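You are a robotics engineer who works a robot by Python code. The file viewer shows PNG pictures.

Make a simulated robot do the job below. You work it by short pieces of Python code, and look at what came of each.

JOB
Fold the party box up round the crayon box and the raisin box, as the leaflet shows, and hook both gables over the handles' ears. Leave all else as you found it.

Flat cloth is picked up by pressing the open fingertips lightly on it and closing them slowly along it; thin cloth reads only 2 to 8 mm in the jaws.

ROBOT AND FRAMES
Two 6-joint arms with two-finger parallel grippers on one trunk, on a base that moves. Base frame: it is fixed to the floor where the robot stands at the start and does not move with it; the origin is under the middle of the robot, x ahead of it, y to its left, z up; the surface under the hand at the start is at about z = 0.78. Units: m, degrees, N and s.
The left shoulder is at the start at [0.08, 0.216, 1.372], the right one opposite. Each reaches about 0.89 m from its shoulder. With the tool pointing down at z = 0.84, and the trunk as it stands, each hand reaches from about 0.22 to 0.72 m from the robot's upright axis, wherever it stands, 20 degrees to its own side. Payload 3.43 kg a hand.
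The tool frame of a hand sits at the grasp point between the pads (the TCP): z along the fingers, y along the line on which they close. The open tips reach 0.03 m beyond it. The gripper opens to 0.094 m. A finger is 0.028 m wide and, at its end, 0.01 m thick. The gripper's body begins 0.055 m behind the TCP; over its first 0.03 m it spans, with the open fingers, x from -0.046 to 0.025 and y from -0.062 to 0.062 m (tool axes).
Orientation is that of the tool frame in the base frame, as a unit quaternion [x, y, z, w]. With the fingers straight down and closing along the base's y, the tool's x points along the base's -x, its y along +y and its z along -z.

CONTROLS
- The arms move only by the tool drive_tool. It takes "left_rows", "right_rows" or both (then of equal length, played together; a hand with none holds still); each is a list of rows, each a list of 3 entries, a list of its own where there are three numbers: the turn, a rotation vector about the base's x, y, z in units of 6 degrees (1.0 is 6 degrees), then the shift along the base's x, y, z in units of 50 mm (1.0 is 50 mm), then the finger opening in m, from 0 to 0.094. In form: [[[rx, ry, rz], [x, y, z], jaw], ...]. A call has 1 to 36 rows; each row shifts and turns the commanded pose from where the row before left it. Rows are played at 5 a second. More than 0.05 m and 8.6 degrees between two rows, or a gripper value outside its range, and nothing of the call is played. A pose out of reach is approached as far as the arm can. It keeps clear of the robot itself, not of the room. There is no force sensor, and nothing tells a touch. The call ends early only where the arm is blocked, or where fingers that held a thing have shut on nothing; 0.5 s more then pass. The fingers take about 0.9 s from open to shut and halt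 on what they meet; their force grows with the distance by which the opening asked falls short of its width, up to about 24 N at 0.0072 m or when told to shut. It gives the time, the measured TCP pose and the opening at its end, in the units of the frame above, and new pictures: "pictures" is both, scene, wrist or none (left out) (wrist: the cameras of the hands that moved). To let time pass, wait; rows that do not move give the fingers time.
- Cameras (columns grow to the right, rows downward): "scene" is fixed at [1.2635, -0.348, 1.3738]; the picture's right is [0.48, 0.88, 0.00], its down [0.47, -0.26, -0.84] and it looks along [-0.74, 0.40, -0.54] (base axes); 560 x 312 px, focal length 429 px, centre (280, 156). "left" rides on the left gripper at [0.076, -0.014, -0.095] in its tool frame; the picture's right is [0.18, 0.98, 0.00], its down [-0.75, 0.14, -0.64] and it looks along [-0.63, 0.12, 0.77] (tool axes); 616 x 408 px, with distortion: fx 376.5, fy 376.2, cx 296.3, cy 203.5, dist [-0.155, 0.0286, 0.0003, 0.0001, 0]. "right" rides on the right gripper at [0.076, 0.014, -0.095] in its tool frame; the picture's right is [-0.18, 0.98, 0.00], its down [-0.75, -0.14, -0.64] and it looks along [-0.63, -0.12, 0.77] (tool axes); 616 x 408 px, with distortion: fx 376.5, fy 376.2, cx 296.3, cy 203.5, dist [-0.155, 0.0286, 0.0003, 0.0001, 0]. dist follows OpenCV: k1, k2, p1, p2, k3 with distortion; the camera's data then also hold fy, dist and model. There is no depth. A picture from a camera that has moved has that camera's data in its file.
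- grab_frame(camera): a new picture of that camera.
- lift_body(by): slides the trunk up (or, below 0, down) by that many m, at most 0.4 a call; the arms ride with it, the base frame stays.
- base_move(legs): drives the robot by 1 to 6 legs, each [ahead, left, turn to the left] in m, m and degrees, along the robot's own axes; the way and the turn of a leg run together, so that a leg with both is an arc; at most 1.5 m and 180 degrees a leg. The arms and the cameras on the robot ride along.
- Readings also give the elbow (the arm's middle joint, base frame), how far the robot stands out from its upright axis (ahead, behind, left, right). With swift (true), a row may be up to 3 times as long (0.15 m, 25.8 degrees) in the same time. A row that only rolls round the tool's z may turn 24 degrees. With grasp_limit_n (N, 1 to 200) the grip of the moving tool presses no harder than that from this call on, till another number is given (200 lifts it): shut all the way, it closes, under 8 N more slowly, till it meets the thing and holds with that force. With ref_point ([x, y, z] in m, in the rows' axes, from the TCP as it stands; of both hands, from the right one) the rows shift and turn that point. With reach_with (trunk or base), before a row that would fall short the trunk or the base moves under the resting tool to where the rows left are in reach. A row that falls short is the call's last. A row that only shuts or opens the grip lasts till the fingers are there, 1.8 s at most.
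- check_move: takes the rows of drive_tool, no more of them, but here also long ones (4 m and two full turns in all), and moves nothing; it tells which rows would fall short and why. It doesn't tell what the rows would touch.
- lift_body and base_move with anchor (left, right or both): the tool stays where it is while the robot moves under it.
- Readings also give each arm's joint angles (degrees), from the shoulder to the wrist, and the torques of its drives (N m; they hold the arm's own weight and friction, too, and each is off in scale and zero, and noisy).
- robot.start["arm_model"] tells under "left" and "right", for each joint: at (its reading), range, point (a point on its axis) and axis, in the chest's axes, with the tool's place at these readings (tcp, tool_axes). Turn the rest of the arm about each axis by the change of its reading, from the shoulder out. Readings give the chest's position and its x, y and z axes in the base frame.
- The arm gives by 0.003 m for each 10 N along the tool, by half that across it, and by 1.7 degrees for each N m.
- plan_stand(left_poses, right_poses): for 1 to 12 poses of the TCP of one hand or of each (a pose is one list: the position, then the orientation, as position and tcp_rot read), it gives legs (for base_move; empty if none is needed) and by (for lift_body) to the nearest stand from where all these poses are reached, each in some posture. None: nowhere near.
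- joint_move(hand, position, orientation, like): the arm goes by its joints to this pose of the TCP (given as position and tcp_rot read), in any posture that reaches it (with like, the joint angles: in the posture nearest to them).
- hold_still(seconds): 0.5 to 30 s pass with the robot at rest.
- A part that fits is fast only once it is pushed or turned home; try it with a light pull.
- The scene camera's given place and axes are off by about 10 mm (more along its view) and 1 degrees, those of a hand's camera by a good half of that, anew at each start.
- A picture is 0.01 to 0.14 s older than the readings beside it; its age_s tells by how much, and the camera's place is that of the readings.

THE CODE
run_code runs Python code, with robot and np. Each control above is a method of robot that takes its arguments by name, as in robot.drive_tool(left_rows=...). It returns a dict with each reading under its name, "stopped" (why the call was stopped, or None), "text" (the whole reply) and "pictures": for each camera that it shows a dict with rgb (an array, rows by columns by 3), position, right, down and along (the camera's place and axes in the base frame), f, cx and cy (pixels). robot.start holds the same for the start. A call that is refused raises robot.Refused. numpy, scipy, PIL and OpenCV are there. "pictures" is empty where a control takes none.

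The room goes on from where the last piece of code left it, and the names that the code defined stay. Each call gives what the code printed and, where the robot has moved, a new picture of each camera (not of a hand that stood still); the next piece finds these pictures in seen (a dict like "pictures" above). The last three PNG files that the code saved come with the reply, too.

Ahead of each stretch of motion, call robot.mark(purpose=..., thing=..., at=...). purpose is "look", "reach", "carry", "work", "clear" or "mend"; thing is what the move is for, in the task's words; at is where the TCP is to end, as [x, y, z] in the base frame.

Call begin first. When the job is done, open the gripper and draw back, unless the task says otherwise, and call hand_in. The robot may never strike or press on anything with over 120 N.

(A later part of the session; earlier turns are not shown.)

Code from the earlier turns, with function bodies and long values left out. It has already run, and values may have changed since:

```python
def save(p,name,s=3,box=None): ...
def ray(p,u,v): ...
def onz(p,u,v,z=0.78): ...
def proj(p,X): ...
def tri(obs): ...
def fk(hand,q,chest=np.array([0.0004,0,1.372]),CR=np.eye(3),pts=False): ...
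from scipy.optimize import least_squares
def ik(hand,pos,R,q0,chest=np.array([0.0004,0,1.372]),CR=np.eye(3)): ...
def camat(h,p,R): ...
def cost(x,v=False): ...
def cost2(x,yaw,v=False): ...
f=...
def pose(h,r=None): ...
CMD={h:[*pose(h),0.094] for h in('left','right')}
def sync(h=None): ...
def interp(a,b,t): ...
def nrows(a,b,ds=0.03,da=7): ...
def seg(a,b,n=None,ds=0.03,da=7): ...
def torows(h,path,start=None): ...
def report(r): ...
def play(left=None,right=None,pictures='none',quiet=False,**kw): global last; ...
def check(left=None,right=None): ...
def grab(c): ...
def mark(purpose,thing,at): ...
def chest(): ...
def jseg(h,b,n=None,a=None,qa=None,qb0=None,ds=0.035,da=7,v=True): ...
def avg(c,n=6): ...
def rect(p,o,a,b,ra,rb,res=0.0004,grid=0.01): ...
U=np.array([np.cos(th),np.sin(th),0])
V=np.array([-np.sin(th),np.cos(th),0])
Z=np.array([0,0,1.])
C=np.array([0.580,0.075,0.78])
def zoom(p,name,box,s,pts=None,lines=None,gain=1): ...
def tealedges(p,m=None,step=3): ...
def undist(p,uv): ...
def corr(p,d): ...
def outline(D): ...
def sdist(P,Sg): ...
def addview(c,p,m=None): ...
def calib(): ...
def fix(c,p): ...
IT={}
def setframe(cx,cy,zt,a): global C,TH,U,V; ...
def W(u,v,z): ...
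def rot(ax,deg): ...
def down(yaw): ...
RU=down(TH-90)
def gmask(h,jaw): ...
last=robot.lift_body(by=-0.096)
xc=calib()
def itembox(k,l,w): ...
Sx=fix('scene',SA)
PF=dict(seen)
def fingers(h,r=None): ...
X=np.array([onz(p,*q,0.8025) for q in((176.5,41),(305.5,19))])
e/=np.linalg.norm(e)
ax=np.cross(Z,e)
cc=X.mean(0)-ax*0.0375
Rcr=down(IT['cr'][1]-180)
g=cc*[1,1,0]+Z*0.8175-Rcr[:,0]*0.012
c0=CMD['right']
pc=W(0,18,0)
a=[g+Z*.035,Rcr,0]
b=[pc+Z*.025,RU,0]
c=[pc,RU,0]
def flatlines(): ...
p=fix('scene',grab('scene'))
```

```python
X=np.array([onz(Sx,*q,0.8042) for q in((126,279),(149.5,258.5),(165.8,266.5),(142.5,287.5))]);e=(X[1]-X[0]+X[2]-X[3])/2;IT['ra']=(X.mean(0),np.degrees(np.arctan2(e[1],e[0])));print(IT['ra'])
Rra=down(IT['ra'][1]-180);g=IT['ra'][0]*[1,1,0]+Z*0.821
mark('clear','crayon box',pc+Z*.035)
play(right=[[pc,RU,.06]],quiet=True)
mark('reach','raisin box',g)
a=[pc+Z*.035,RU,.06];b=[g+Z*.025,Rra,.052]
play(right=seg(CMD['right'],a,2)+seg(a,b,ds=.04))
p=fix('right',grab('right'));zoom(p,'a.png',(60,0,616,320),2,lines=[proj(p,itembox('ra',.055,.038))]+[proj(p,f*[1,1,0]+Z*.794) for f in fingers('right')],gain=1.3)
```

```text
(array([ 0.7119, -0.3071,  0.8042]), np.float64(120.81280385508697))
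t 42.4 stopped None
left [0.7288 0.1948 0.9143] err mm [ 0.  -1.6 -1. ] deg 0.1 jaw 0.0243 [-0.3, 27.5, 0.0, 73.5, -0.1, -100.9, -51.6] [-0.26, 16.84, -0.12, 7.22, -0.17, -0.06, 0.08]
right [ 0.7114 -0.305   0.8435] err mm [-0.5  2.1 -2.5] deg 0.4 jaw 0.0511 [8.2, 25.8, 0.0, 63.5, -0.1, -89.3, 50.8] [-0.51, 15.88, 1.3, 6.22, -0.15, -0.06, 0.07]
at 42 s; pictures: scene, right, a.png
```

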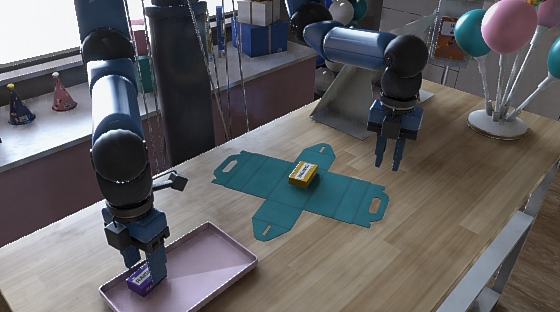

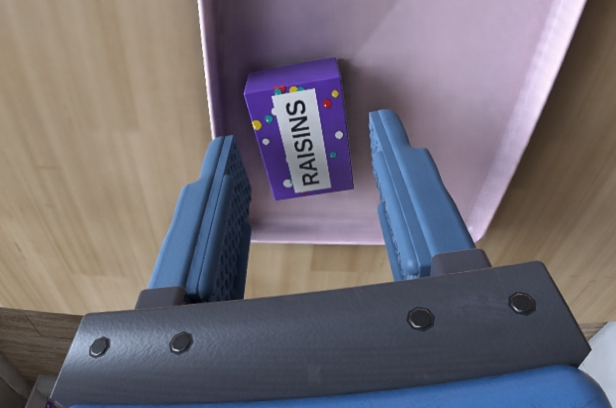

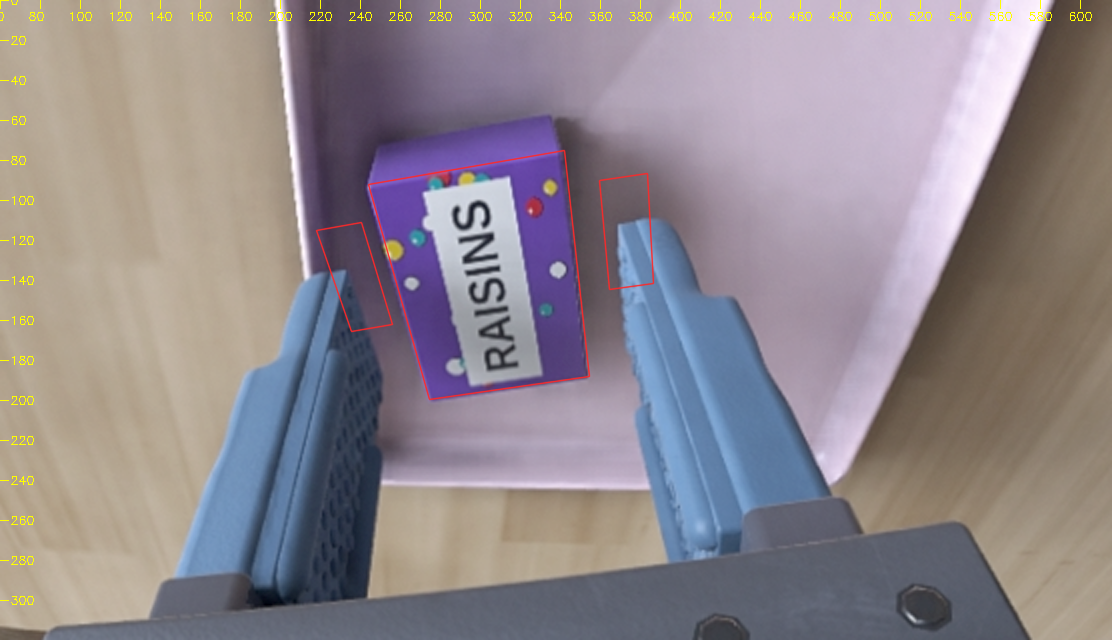

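```python
play(right=seg(CMD['right'],[g,Rra,.052],3))
assert abs(pose('right')[0][2]-g[2])<0.004
play(right=[[g,Rra,0.0]],grasp_limit_n=10)
assert 0.034<last['right_opening']<0.041
pc=W(0,-41,0);pc[2]=0.8205
a=[g+Z*.035,Rra,0];b=[pc+Z*.03,RU,0];c=[pc,RU,0]
mark('carry','raisin box',pc)
play(right=seg(CMD['right'],a,2)+seg(a,b,ds=.035)+seg(b,c,3))
```

```text
t 43.5 stopped None
left [0.7291 0.1943 0.9143] err mm [ 0.3 -2.1 -1. ] deg 0.1 jaw 0.0243 [-0.3, 27.5, 0.0, 73.5, -0.1, -100.9, -51.6] [-0.51, 16.7, -0.22, 6.98, -0.13, -0.15, 0.01]
right [ 0.7127 -0.3078  0.8192] err mm [ 0.8 -0.7 -1.8] deg 0.4 jaw 0.0511 [8.2, 26.8, 0.0, 57.5, -0.1, -84.2, 50.7] [-0.57, 16.36, 1.14, 5.79, -0.05, 0.03, 0.06]
t 45.0 stopped None
left [0.7291 0.1944 0.9143] err mm [ 0.3 -2.  -1. ] deg 0.1 jaw 0.0243 [-0.3, 27.5, 0.0, 73.5, -0.1, -100.9, -51.6] [-0.26, 16.45, -0.66, 7.55, -0.15, -0.07, -0.02]
right [ 0.7128 -0.3073  0.8192] err mm [ 0.9 -0.2 -1.8] deg 0.4 jaw 0.0375 [8.1, 26.8, 0.0, 57.4, -0.1, -84.2, 50.8] [-0.16, 16.8, 1.16, 5.91, -0.05, -0.16, 0.02]
t 48.6 stopped None
left [0.7291 0.1947 0.9142] err mm [ 0.3 -1.7 -1.1] deg 0.1 jaw 0.0243 [-0.3, 27.5, 0.0, 73.5, -0.1, -100.9, -51.6] [-0.68, 16.9, -0.16, 7.16, -0.18, 0.0, 0.07]
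right [0.608  0.0397 0.817 ] err mm [ 0.5 -0.  -3.5] deg 0.3 jaw 0.0375 [-34.5, 21.6, 0.0, 65.4, -0.2, -86.9, 86.7] [-0.17, 14.85, 1.19, 6.36, -0.07, -0.03, 0.04]
at 49 s; pictures: scene, right
```

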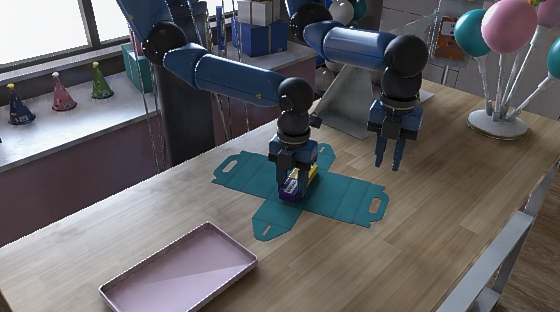

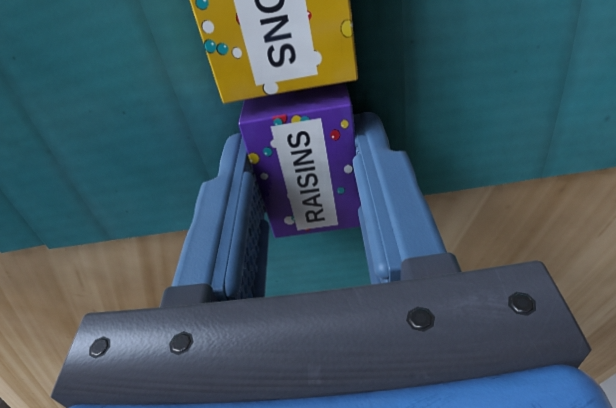

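```python
mark('clear','raisin box',pc+Z*.035)
play(right=[[pc,RU,.052]],quiet=True)
# my book-keeping of the commanded poses carried reading noise: correct it from the mean errors so far
CMD['right'][0]=CMD['right'][0]+[.0005,.0004,-.002];CMD['left'][0]=CMD['left'][0]+[.0002,-.0019,-.001]
a=[pc+Z*.03,RU,.052];b=[W(-198.3,0,44),RU,.024];bl=[W(198.3,0,44),RU,.024]
mark('reach','party box handles',b[0])
pr=seg(CMD['right'],a,2)+seg(a,b,ds=.035)
play(left=seg(CMD['left'],bl,len(pr)),right=pr)
PG={c:avg(c,3) for c in('left','right')}
for h in PG:
    p=fix(h,PG[h]);zoom(p,h+'.png',(130,0,480,260),4,lines=[proj(p,l) for l in flatlines() if np.linalg.norm(l-p['position'],axis=1).max()<.25]+[proj(p,f*[1,1,0]+Z*(C[2]+.0015)) for f in fingers(h)],gain=1.2)
print(last['text'])
```

```text
t 51.5 stopped None
left [0.7389 0.1954 0.8223] err mm [ 0.3  1.4 -0.3] deg 0.3 jaw 0.0243 [-0.3, 31.3, 0.0, 50.4, -0.1, -81.6, -52.0] [-0.77, 17.49, -0.13, 7.25, -0.17, -0.13, 0.07]
right [ 0.4268 -0.0505  0.8229] err mm [ 0.9 -0.6  0.3] deg 0.2 jaw 0.0235 [-40.3, -11.3, 0.0, 106.2, 0.1, -94.8, 92.3] [0.09, 5.9, 1.23, 5.77, -0.02, -0.17, -0.01]
t: 51.5
left_position: [0.7389, 0.1954, 0.8223]
left_tcp_rot: [0.441, 0.897, 0.001, 0.0]
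left_opening: 0.0243
left_joint angles: [-0.3, 31.3, 0.0, 50.4, -0.1, -81.6, -52.0]
left_joint torques: [-0.77, 17.49, -0.13, 7.25, -0.17, -0.13, 0.07]
left_elbow: [0.4286, 0.1949, 1.11]
right_position: [0.4268, -0.0505, 0.8229]
right_tcp_rot: [0.439, 0.899, 0.001, -0.001]
right_opening: 0.0235
right_joint angles: [-40.3, -11.3, 0.0, 106.2, 0.1, -94.8, 92.3]
right_joint torques: [0.09, 5.9, 1.23, 5.77, -0.02, -0.17, -0.01]
right_elbow: [0.1841, -0.2522, 1.038]
left joints allow a turn about the tool's z of: [120.0, -220.0]
right joints allow a turn about the tool's z of: [80.0, -260.0]
trunk travel left (down, up): [-0.731, 0.109]
robot x, y, heading: [0.1276, -0.0194, 0.0]
stands out: [0.663, 0.375, 0.325, 0.325]
chest position: [0.1307, -0.017, 1.4003]
chest axes: [[1.0, 0.0, -0.0004], [0.0, 1.0, -0.0002], [0.0004, 0.0002, 1.0]]
at 52 s; pictures: scene, right, left, left.png, right.png
```

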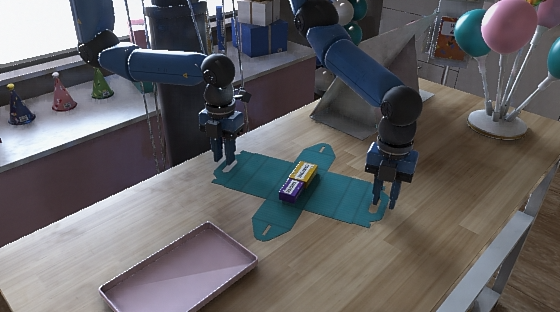

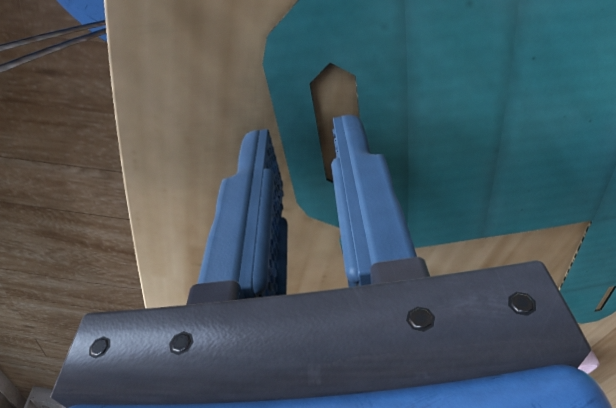

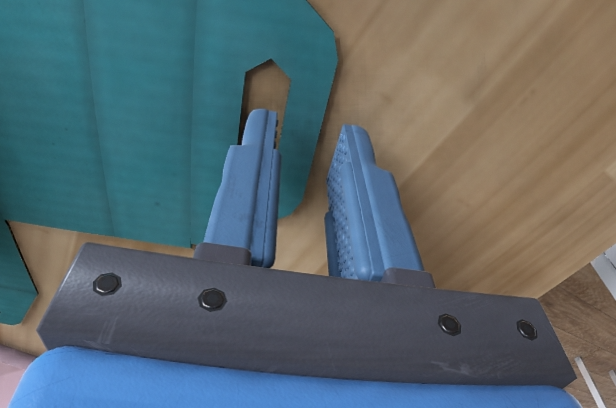

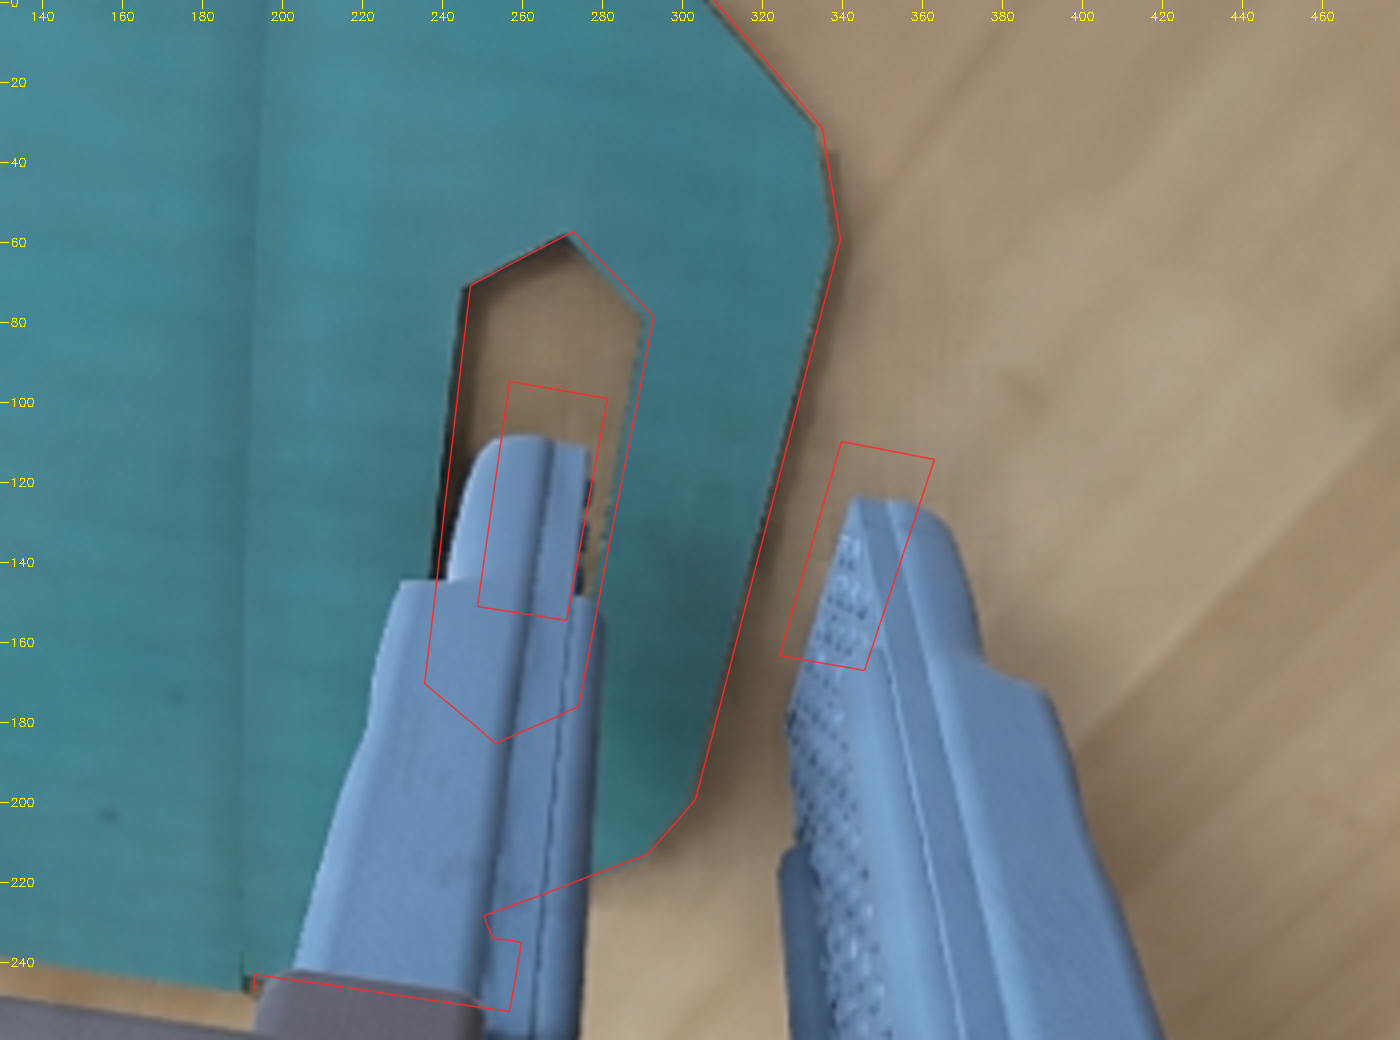

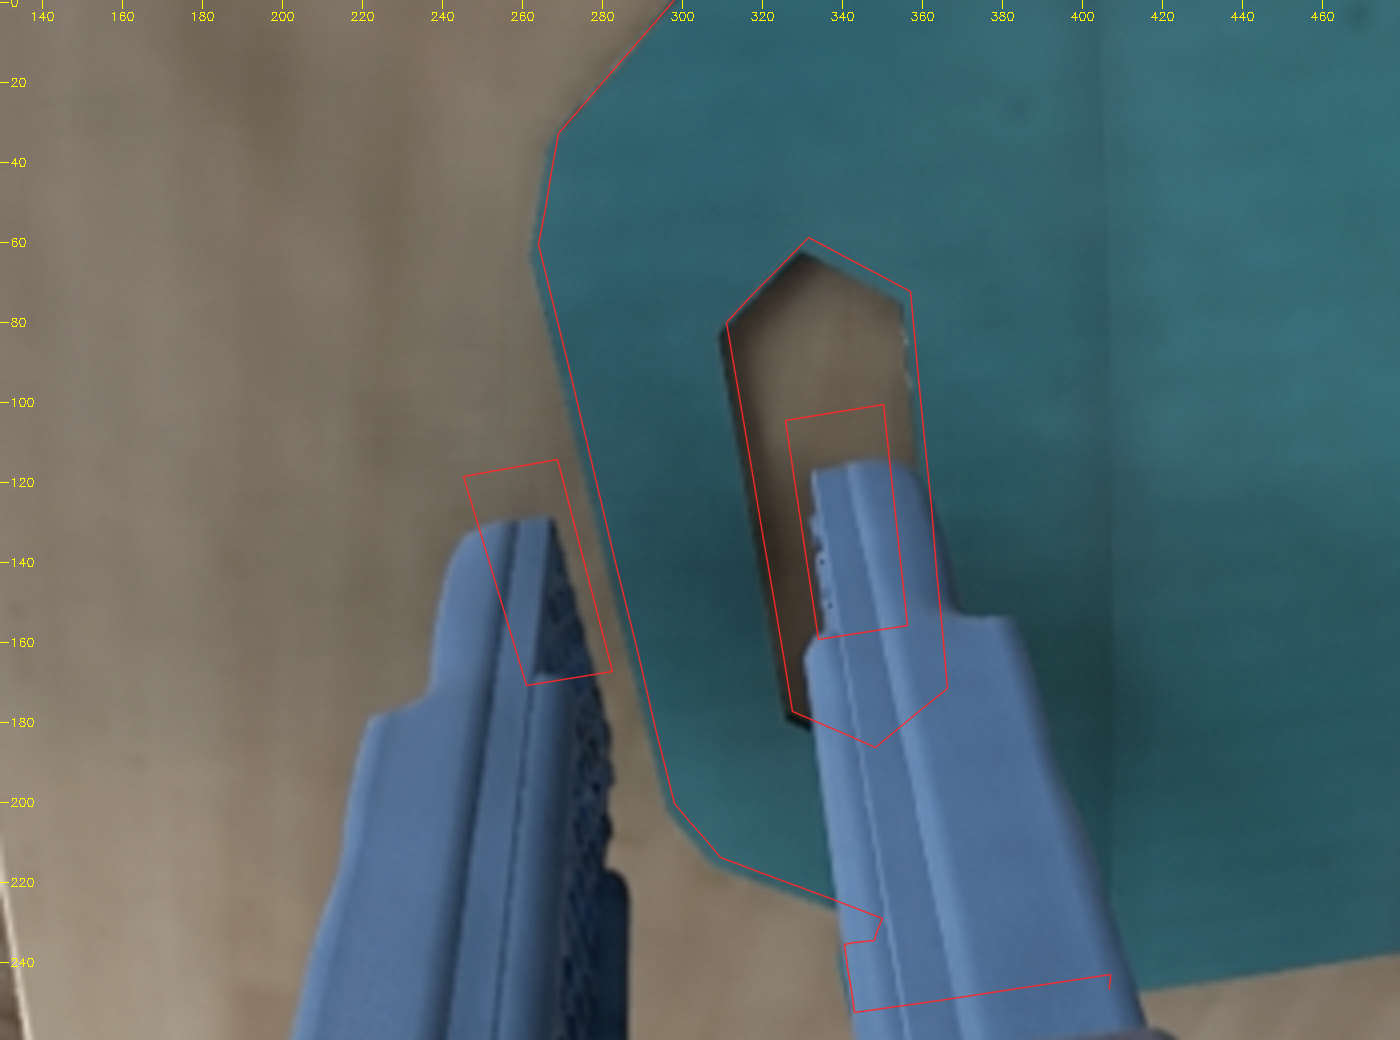

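```python
bl=[W(197.0,0,28.5),RU,.024];br=[W(-199.3,0,28.5),RU,.024]
mark('reach','party box handles',br[0])
play(left=seg(CMD['left'],bl,3),right=seg(CMD['right'],br,3))
```

```text
t 52.5 stopped None
left [0.7375 0.1944 0.8098] err mm [-0.1  1.2  2.7] deg 0.4 jaw 0.0244 [-0.4, 32.5, 0.0, 45.9, -0.1, -78.3, -51.9] [-0.47, 15.52, -0.16, 5.6, -0.03, 0.14, 0.06]
right [ 0.4251 -0.0507  0.8104] err mm [ 0.  -0.2  3.3] deg 0.2 jaw 0.0235 [-40.2, -11.3, 0.0, 103.8, 0.0, -92.5, 92.2] [-0.7, 3.66, 1.25, 4.12, 0.34, 0.08, 0.03]
at 53 s; pictures: scene, right, left
```

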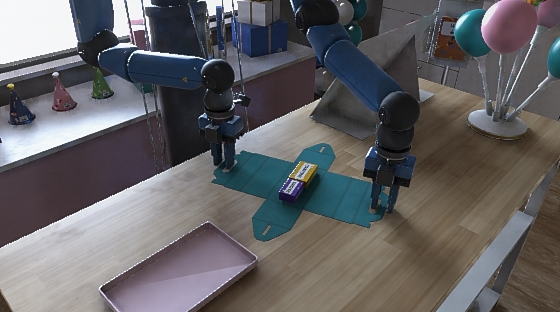

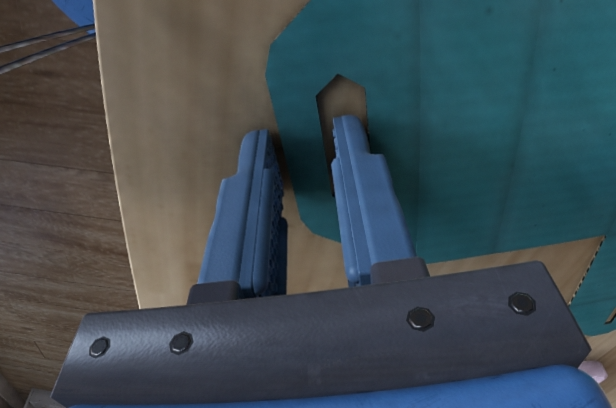

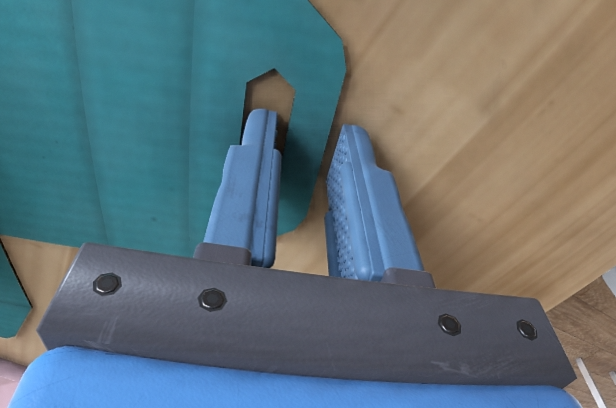

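```python
C[2]=0.7798
mark('work','party box handles',br[0])
play(left=[[bl[0]+Z*.0007,RU,0]],right=[[br[0]+Z*.0012,RU,0]],grasp_limit_n=12)
for h in('left','right'): zoom(grab(h),h+'.png',(180,30,440,230),4,gain=1.2)
```

```text
t 53.4 stopped None
left [0.7378 0.1945 0.8098] err mm [0.2 1.3 2. ] deg 0.3 jaw 0.0156 [-0.4, 32.3, 0.0, 46.3, 0.0, -78.5, -51.9] [0.05, 15.18, -0.21, 5.78, -0.44, -0.13, 0.05]
right [ 0.4247 -0.0509  0.8104] err mm [-0.4 -0.4  2.1] deg 0.1 jaw 0.0151 [-40.3, -11.4, 0.0, 104.0, 0.0, -92.6, 92.3] [-0.77, 3.86, 1.37, 4.74, -0.04, 0.15, 0.05]
at 53 s; pictures: scene, right, left, left.png, right.png
```

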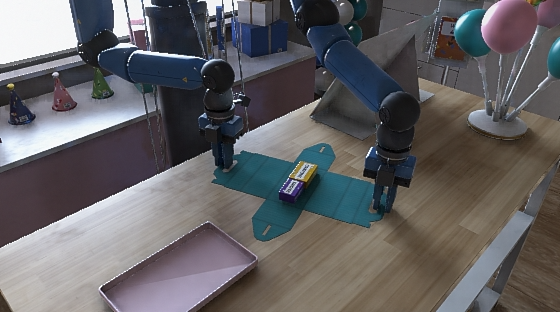

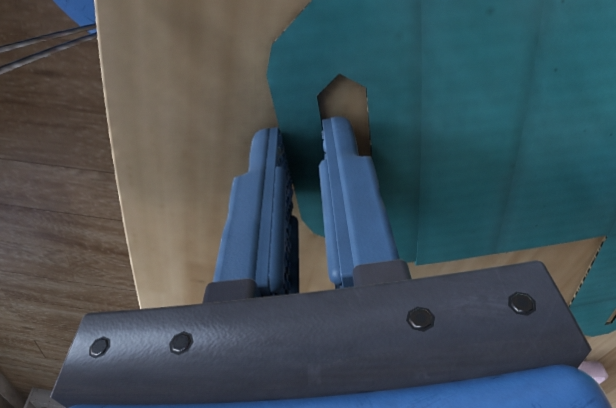

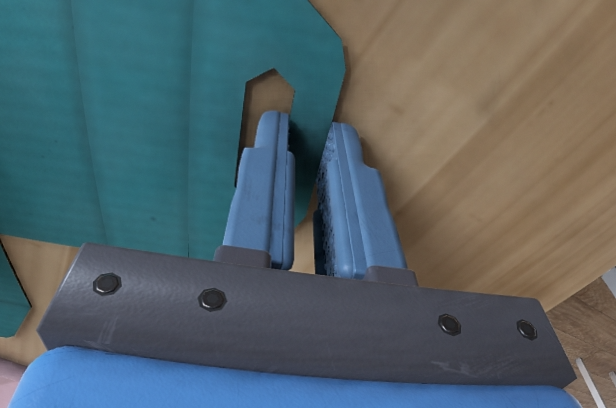

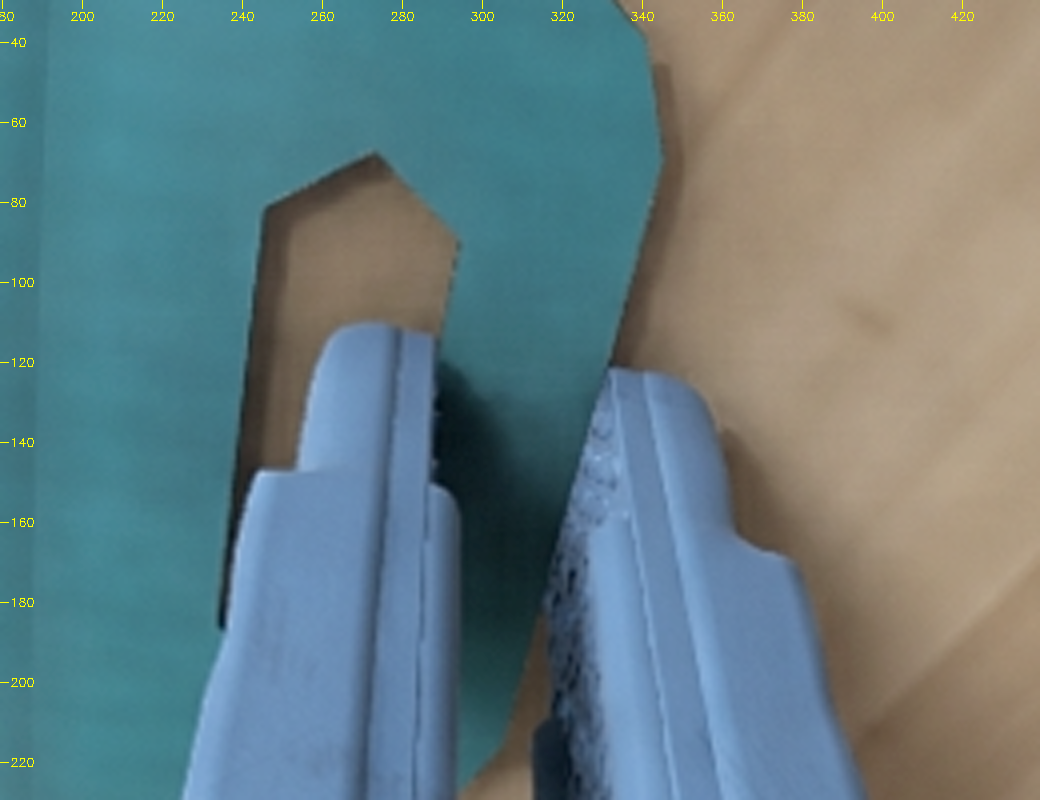

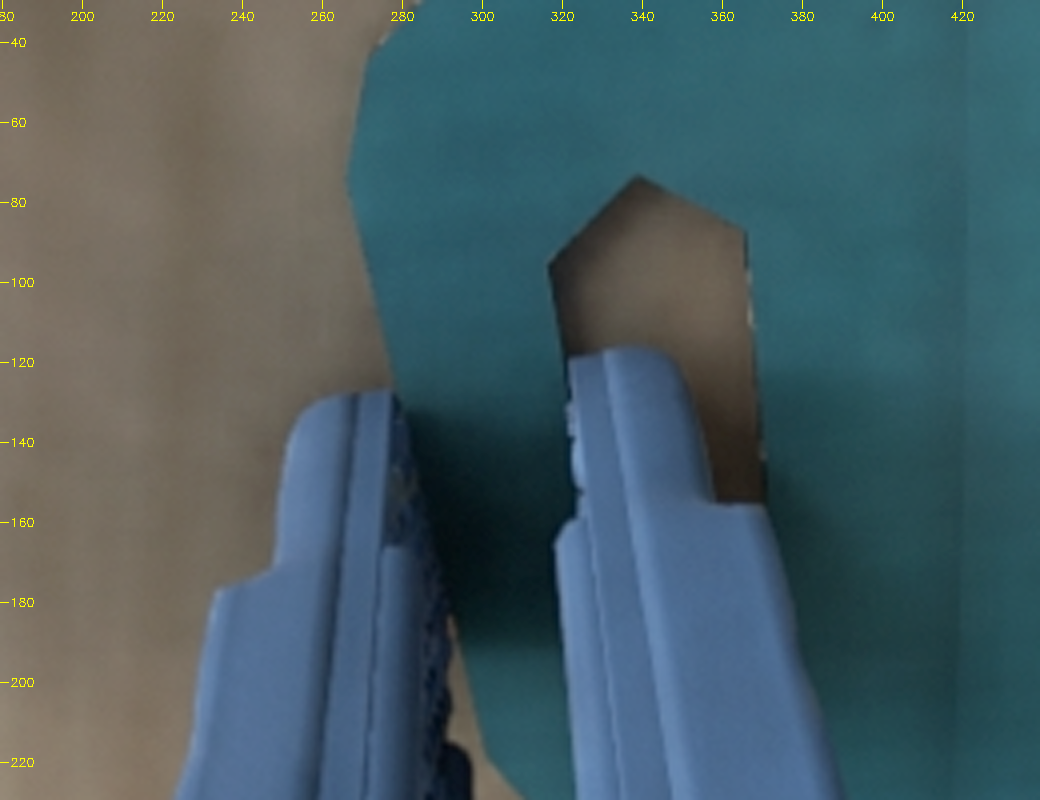

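```python
B0,LW,LR,LH=44.0,67.0,42.0,53.3
def dirv(a): return np.array([np.cos(np.radians(a)),np.sin(np.radians(a))])
def barpose(s,f1,f2,f3,du=0):
    q=np.array([B0,0])+LW*dirv(f1)+LR*dirv(f2)+45.3*dirv(f3)+30*dirv(f3+90)
    return [W(s*(q[0]+du)+(-1.3 if s>0 else -1.0),0,q[1]),rot(V,-s*f3)@RU,0]
HP=[(0,76.3),(35.6,76.8),(35.6,63.1),(31.7,63.1),(30.2,59.3),(49.2,44.7),(53.3,34.9)];HP=HP+[(a,-b) for a,b in HP[::-1]]
HH=[(19.4,23.9),(28.3,30.9),(37.3,23.9),(37.3,-23.9),(28.3,-30.9),(19.4,-23.9)]
GP=[(0,44.3),(45.6,16.1),(51.8,7.1)];GP=GP+[(a,-b) for a,b in GP[::-1]];GS=[(4,3.3),(35.9,3.3),(35.9,-3.3),(4,-3.3)]
E0,LE=80.5,69.4
def model(near=(0,0,0),far=(0,0,0),gm=(0,0),gp=(0,0),off=(0,0,0,0)):
    P={};rc=lambda L,w:[(0,w),(L,w),(L,-w),(0,-w)]
    P['base']=np.array([(44,80,0),(44,-80,0),(-44,-80,0),(-44,80,0)],float)+[0,0,.8]
    for s,f,n in((-1,near,'n'),(1,far,'f')):
        o=np.array([B0,.8])
        for nm,poly,L,a in(('w',rc(LW,79.5),LW,f[0]),('r',rc(LR,79.5),LR,f[1]),('h',HP,0,f[2]),('o',HH,0,f[2])):
            P[n+nm]=np.array([(s*(o+x*dirv(a))[0],y,(o+x*dirv(a))[1]) for x,y in poly]);o=o+L*dirv(a)
    for s,f,n in((-1,gm,'m'),(1,gp,'p')):
        o=np.array([E0,.8])
        for nm,poly,L,a in(('e',rc(LE,44.3),LE,f[0]),('g',GP,0,f[1]),('s',GS,0,f[1])):
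            P[n+nm]=np.array([(y,s*(o+x*dirv(a))[0],(o+x*dirv(a))[1]) for x,y in poly]);o=o+L*dirv(a)
    Rz=rot(Z,off[3])
    return {k:C+((v@Rz.T+off[:3])@np.stack([U,V,Z]))/1000 for k,v in P.items()}
def mlines(p,M):
    L=[]
    for v in M.values():
        for a,b in zip(v,np.roll(v,-1,0)):
            X=a+(b-a)*np.linspace(0,1,10)[:,None];d=X-p['position'];k=(d@p['along'])/np.linalg.norm(d,axis=1)>0.6
            if k.sum()>1: L.append(proj(p,X[k]))
    return L
def show(M=None,box=(200,90,420,250),s=6,cams=('scene','left','right')):
    global PX
    PX={c:fix(c,grab(c)) for c in cams}
    for c,p in PX.items(): zoom(p,c+'.png',box if c=='scene' else (0,0,616,320),s if c=='scene' else 2,lines=mlines(p,M) if M else None,gain=1.25)
A=[0,5,11,18,26,35]
pl=[barpose(1,a*.05,a,a*.12,-.5) for a in A];pr=[barpose(-1,a*.05,a,a*.12,-.5) for a in A]
mark('work','party box long sides',pr[-1][0])
play(pl,pr)
f=(35*.05,35,35*.12);show(model(f,f))
```

```text
t: 55.8
left_position: [0.7284, 0.1884, 0.8378]
left_tcp_rot: [0.438, 0.898, 0.033, 0.016]
left_opening: 0.0064
left_joint angles: [-2.2, 25.8, 0.0, 62.5, -2.7, -85.1, -49.5]
left_joint torques: [-0.15, 16.32, -0.7, 6.96, -0.18, 0.06, -0.01]
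left_elbow: [0.4013, 0.1889, 1.09]
right_position: [0.4354, -0.044, 0.8384]
right_tcp_rot: [0.438, 0.898, -0.034, -0.015]
right_opening: 0.0
right_joint angles: [-40.3, -7.5, 0.0, 105.6, -0.1, -102.2, 92.3]
right_joint torques: [-0.1, 5.86, 1.2, 6.1, -0.08, -0.08, -0.03]
right_elbow: [0.2005, -0.2417, 1.035]
left joints allow a turn about the tool's z of: [120.0, -220.0]
right joints allow a turn about the tool's z of: [80.0, -260.0]
trunk travel left (down, up): [-0.731, 0.109]
robot x, y, heading: [0.1277, -0.0194, 0.0]
stands out: [0.65, 0.375, 0.325, 0.325]
chest position: [0.1304, -0.0175, 1.4002]
chest axes: [[1.0, 0.0001, -0.0008], [-0.0001, 1.0, -0.0004], [0.0008, 0.0004, 1.0]]
stopped in row 6 (right hand): the held thing left the tool; the commanded pose is now the measured one
t 55.8 stopped stopped in row 6 (right hand): the held thing left the tool; the commanded pose is now the measured one
left [0.7284 0.1884 0.8378] err mm [-1.   1.6 -1.4] deg 0.1 jaw 0.0064 [-2.2, 25.8, 0.0, 62.5, -2.7, -85.1, -49.5] [-0.15, 16.32, -0.7, 6.96, -0.18, 0.06, -0.01]
right [ 0.4354 -0.044   0.8384] err mm [ 2.1  0.1 -0.8] deg 0.2 jaw 0.0 [-40.3, -7.5, 0.0, 105.6, -0.1, -102.2, 92.3] [-0.1, 5.86, 1.2, 6.1, -0.08, -0.08, -0.03]
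Traceback (most recent call last):
  File "code26", line 38, in <module>
    play(pl,pr)
    ~~~~^^^^^^^
  File "code6", line 36, in play
    print(r['text']);report(r);sync();raise RuntimeError('stopped')
                                      ^^^^^^^^^^^^^^^^^^^^^^^^^^^^^
RuntimeError: stopped
at 56 s; pictures: scene, right, left
```

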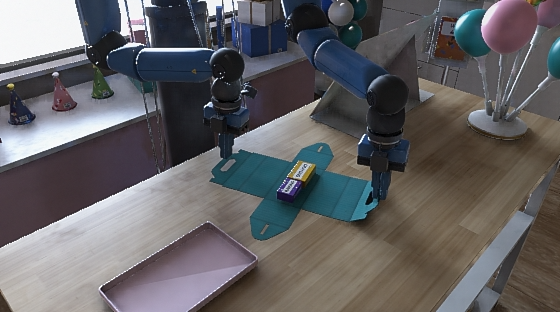

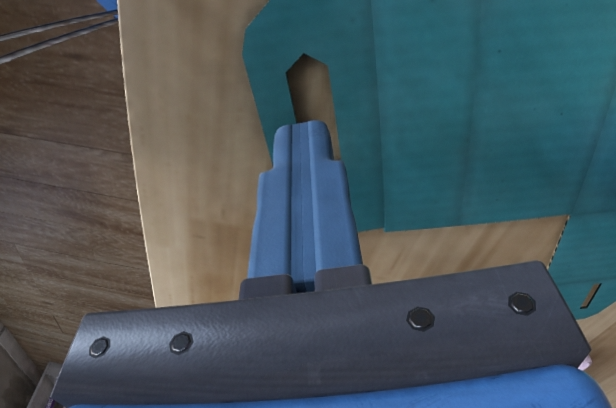

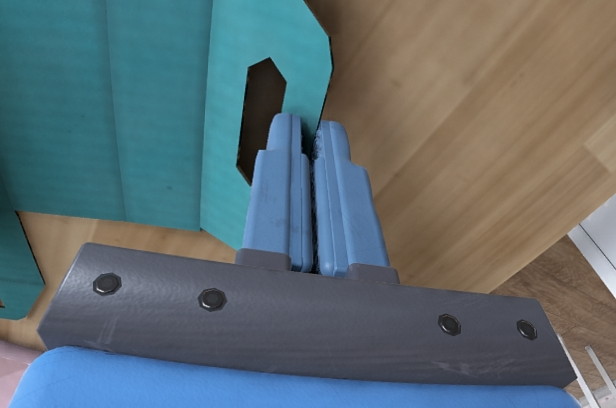

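```python
PH={c:fix(c,avg(c,3)) for c in('scene','left','right')}
zoom(PH['scene'],'a.png',(200,130,400,250),8,gain=1.25);zoom(PH['left'],'b.png',(0,0,400,320),3.5,gain=1.25);zoom(PH['right'],'c.png',(216,0,616,320),3.5,gain=1.25)
print(robot.grab_frame(camera='scene')['text'])
```

```text
taken
at 64 s; pictures: a.png, b.png, c.png
```

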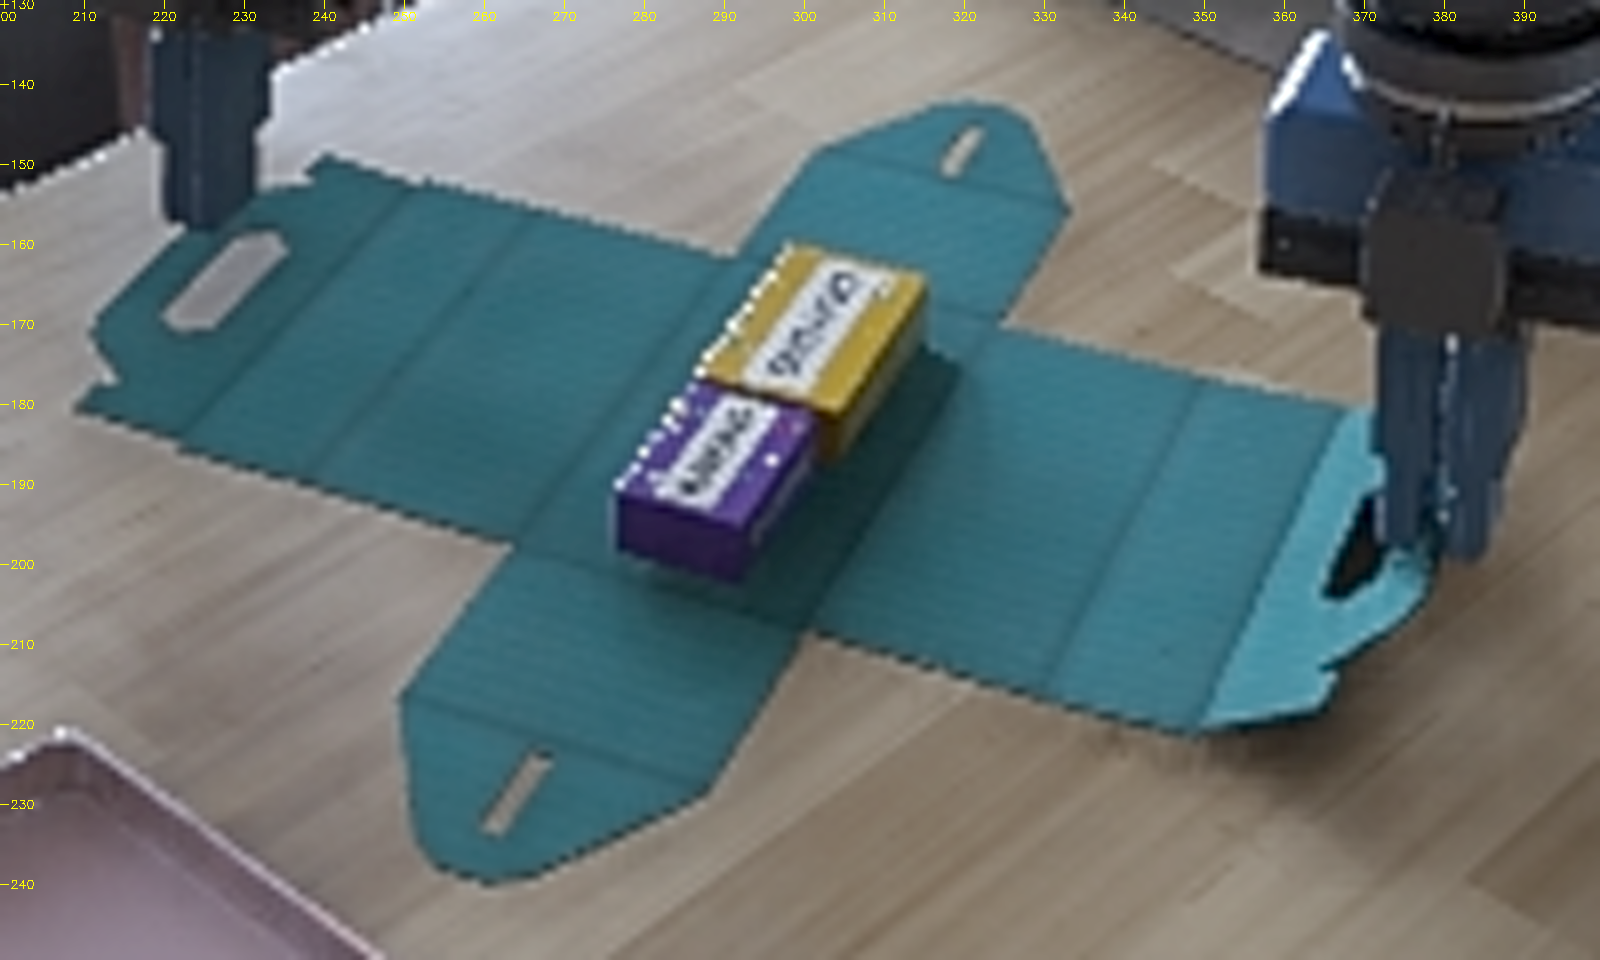

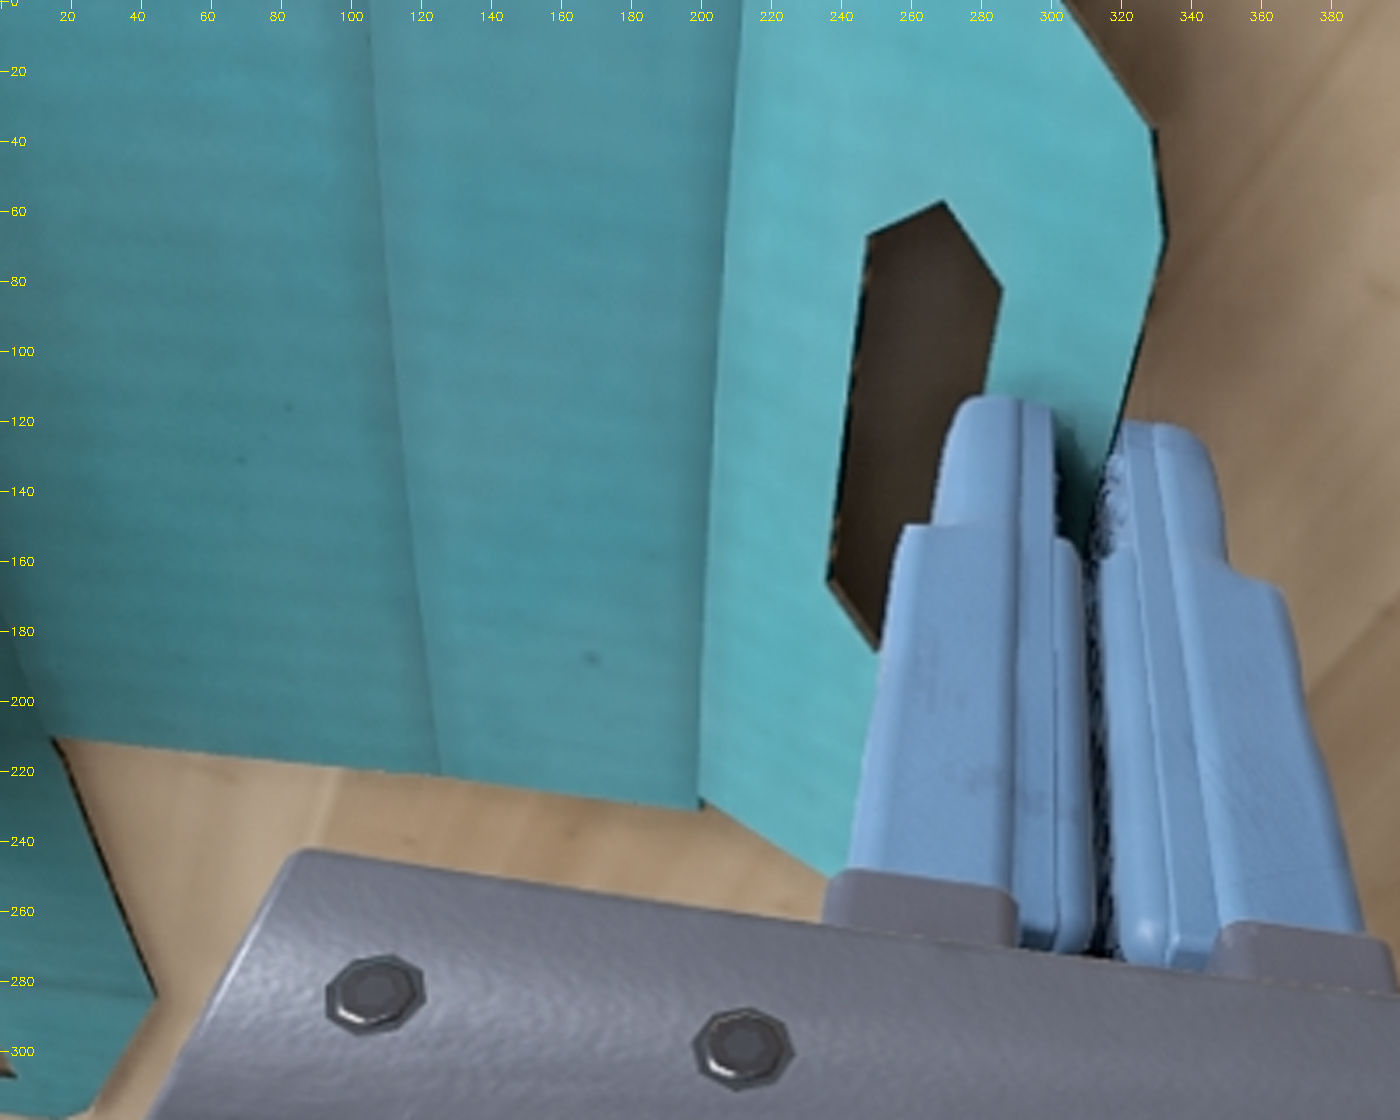

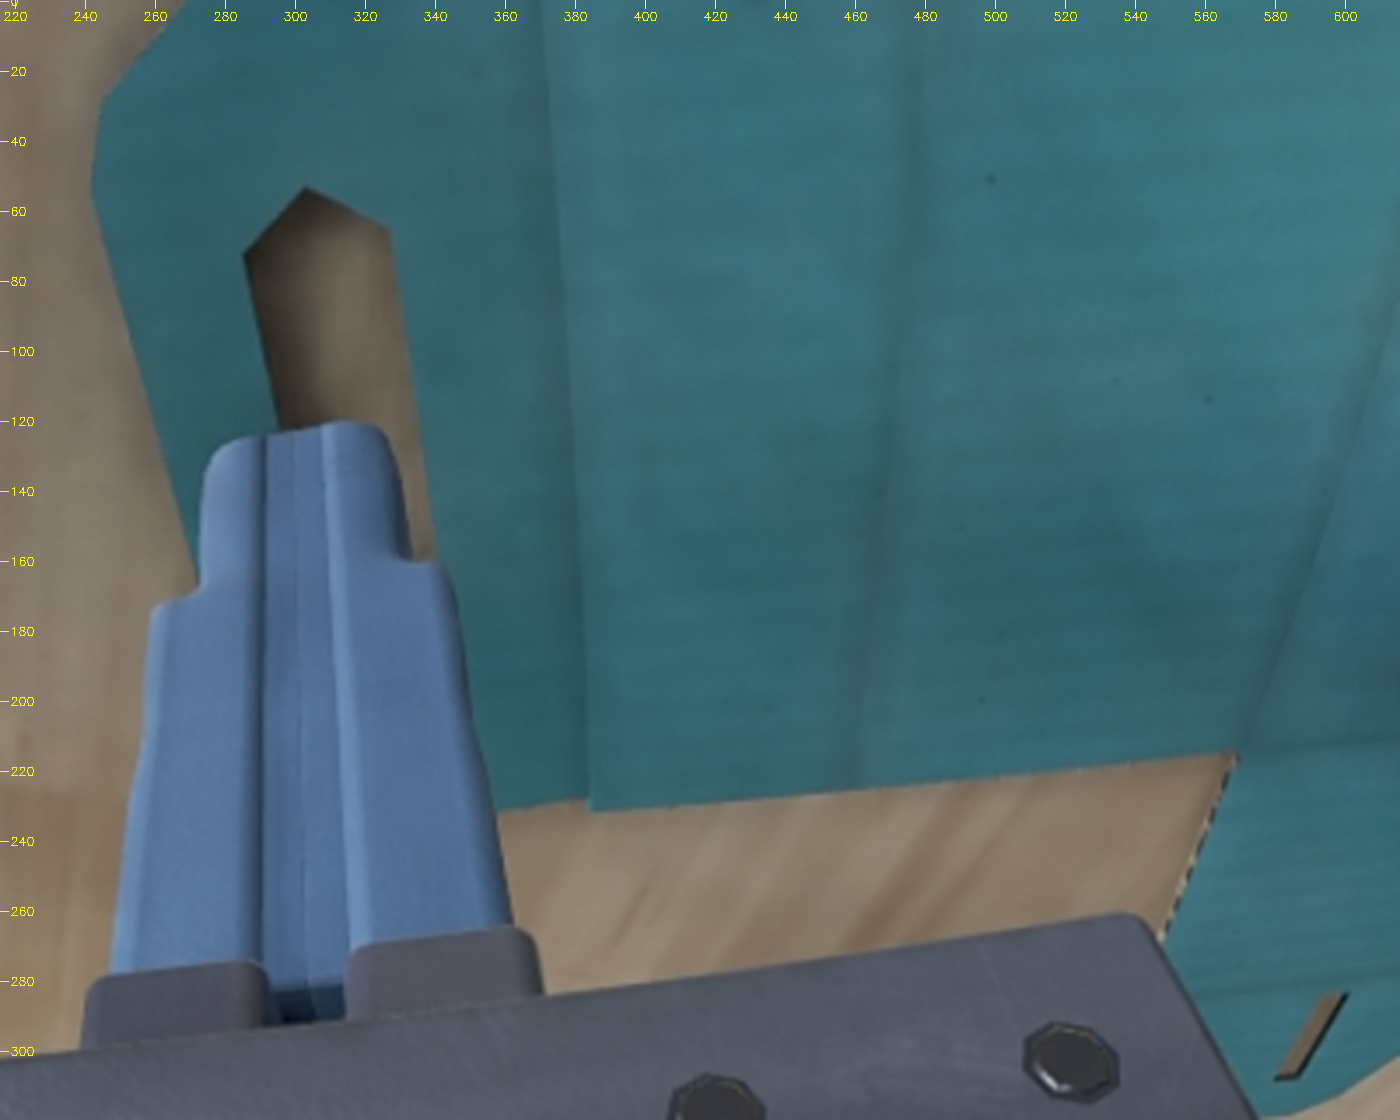

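```python
ST=dict(near=[0,0,0.],far=[0,0,35.],gm=[0,0.],gp=[0,0.],off=[-5,0,0,0.])
def fit(P,obs,free,v=True):
    global ST
    keys=[(k,i) for k in free for i in (range(len(ST[k])) if k!='off' else (0,1,3))]
    def mk(x):
        s={k:list(a) for k,a in ST.items()}
        for (k,i),a in zip(keys,x): s[k][i]=float(a)
        return s
    x0=np.array([ST[k][i] for k,i in keys],float)
    def f(x):
        M=model(**mk(x));return np.concatenate([proj(P[c],M[n][i])[0]-uv for c,n,i,uv in obs]+[(x-x0)/30])
    r=least_squares(f,x0,loss='soft_l1');ST=mk(r.x)
    if v: print({k:np.round(a,1).tolist() for k,a in ST.items()});print(np.linalg.norm(r.fun[:2*len(obs)].reshape(-1,2),axis=1).round(1))
obs=[('scene','base',0,(324.6,170.4)),('scene','base',1,(300.2,208.6)),('scene','base',2,(263.6,197.7)),('scene','base',3,(291.4,162)),('scene','nh',1,(240.2,149)),('scene','nh',12,(208.6,181)),('scene','fr',2,(349,221.7)),('scene','fh',12,(365.6,218)),
('left','fo',1,(269,57)),('left','fo',0,(247.4,67)),('left','fo',2,(286.2,82)),('left','fo',5,(235.6,165.6)),('left','fr',2,(199.6,231)),('left','fw',2,(125.6,221.4)),('left','base',1,(14,210)),('left','fh',6,(332.5,67.4)),
('right','no',1,(302.8,53)),('right','no',0,(326.8,65.4)),('right','no',2,(285,72.8)),('right','nr',2,(384.2,231.4)),('right','nw',2,(458,226)),('right','base',2,(569,214.8)),('right','nh',6,(241.6,55.4))]
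fit(PH,obs,['near','far','off'])
show(model(**ST))
def UVZ(p): return np.stack([U,V,Z])@(np.array(p)-C)*1000
for h in('left','right'): p,R=pose(h);print(h,UVZ(p+R[:,2]*.03))
```

```text
{'near': [1.2, -2.9, 2.7], 'far': [0.4, 2.8, 34.9], 'gm': [0.0, 0.0], 'gp': [0.0, 0.0], 'off': [-6.6, 0.0, 0.0, 0.3]}
[1.  0.5 0.3 0.9 0.9 0.5 0.7 2.  1.  1.1 0.5 0.9 1.7 2.9 1.7 1.7 0.5 0.7 0.5 0.8 1.6 1.1 0.2]
left [188.9957   1.9037  28.0807]
right [-189.3947   -1.2869   28.6829]
at 67 s; pictures: scene.png, left.png, right.png
```

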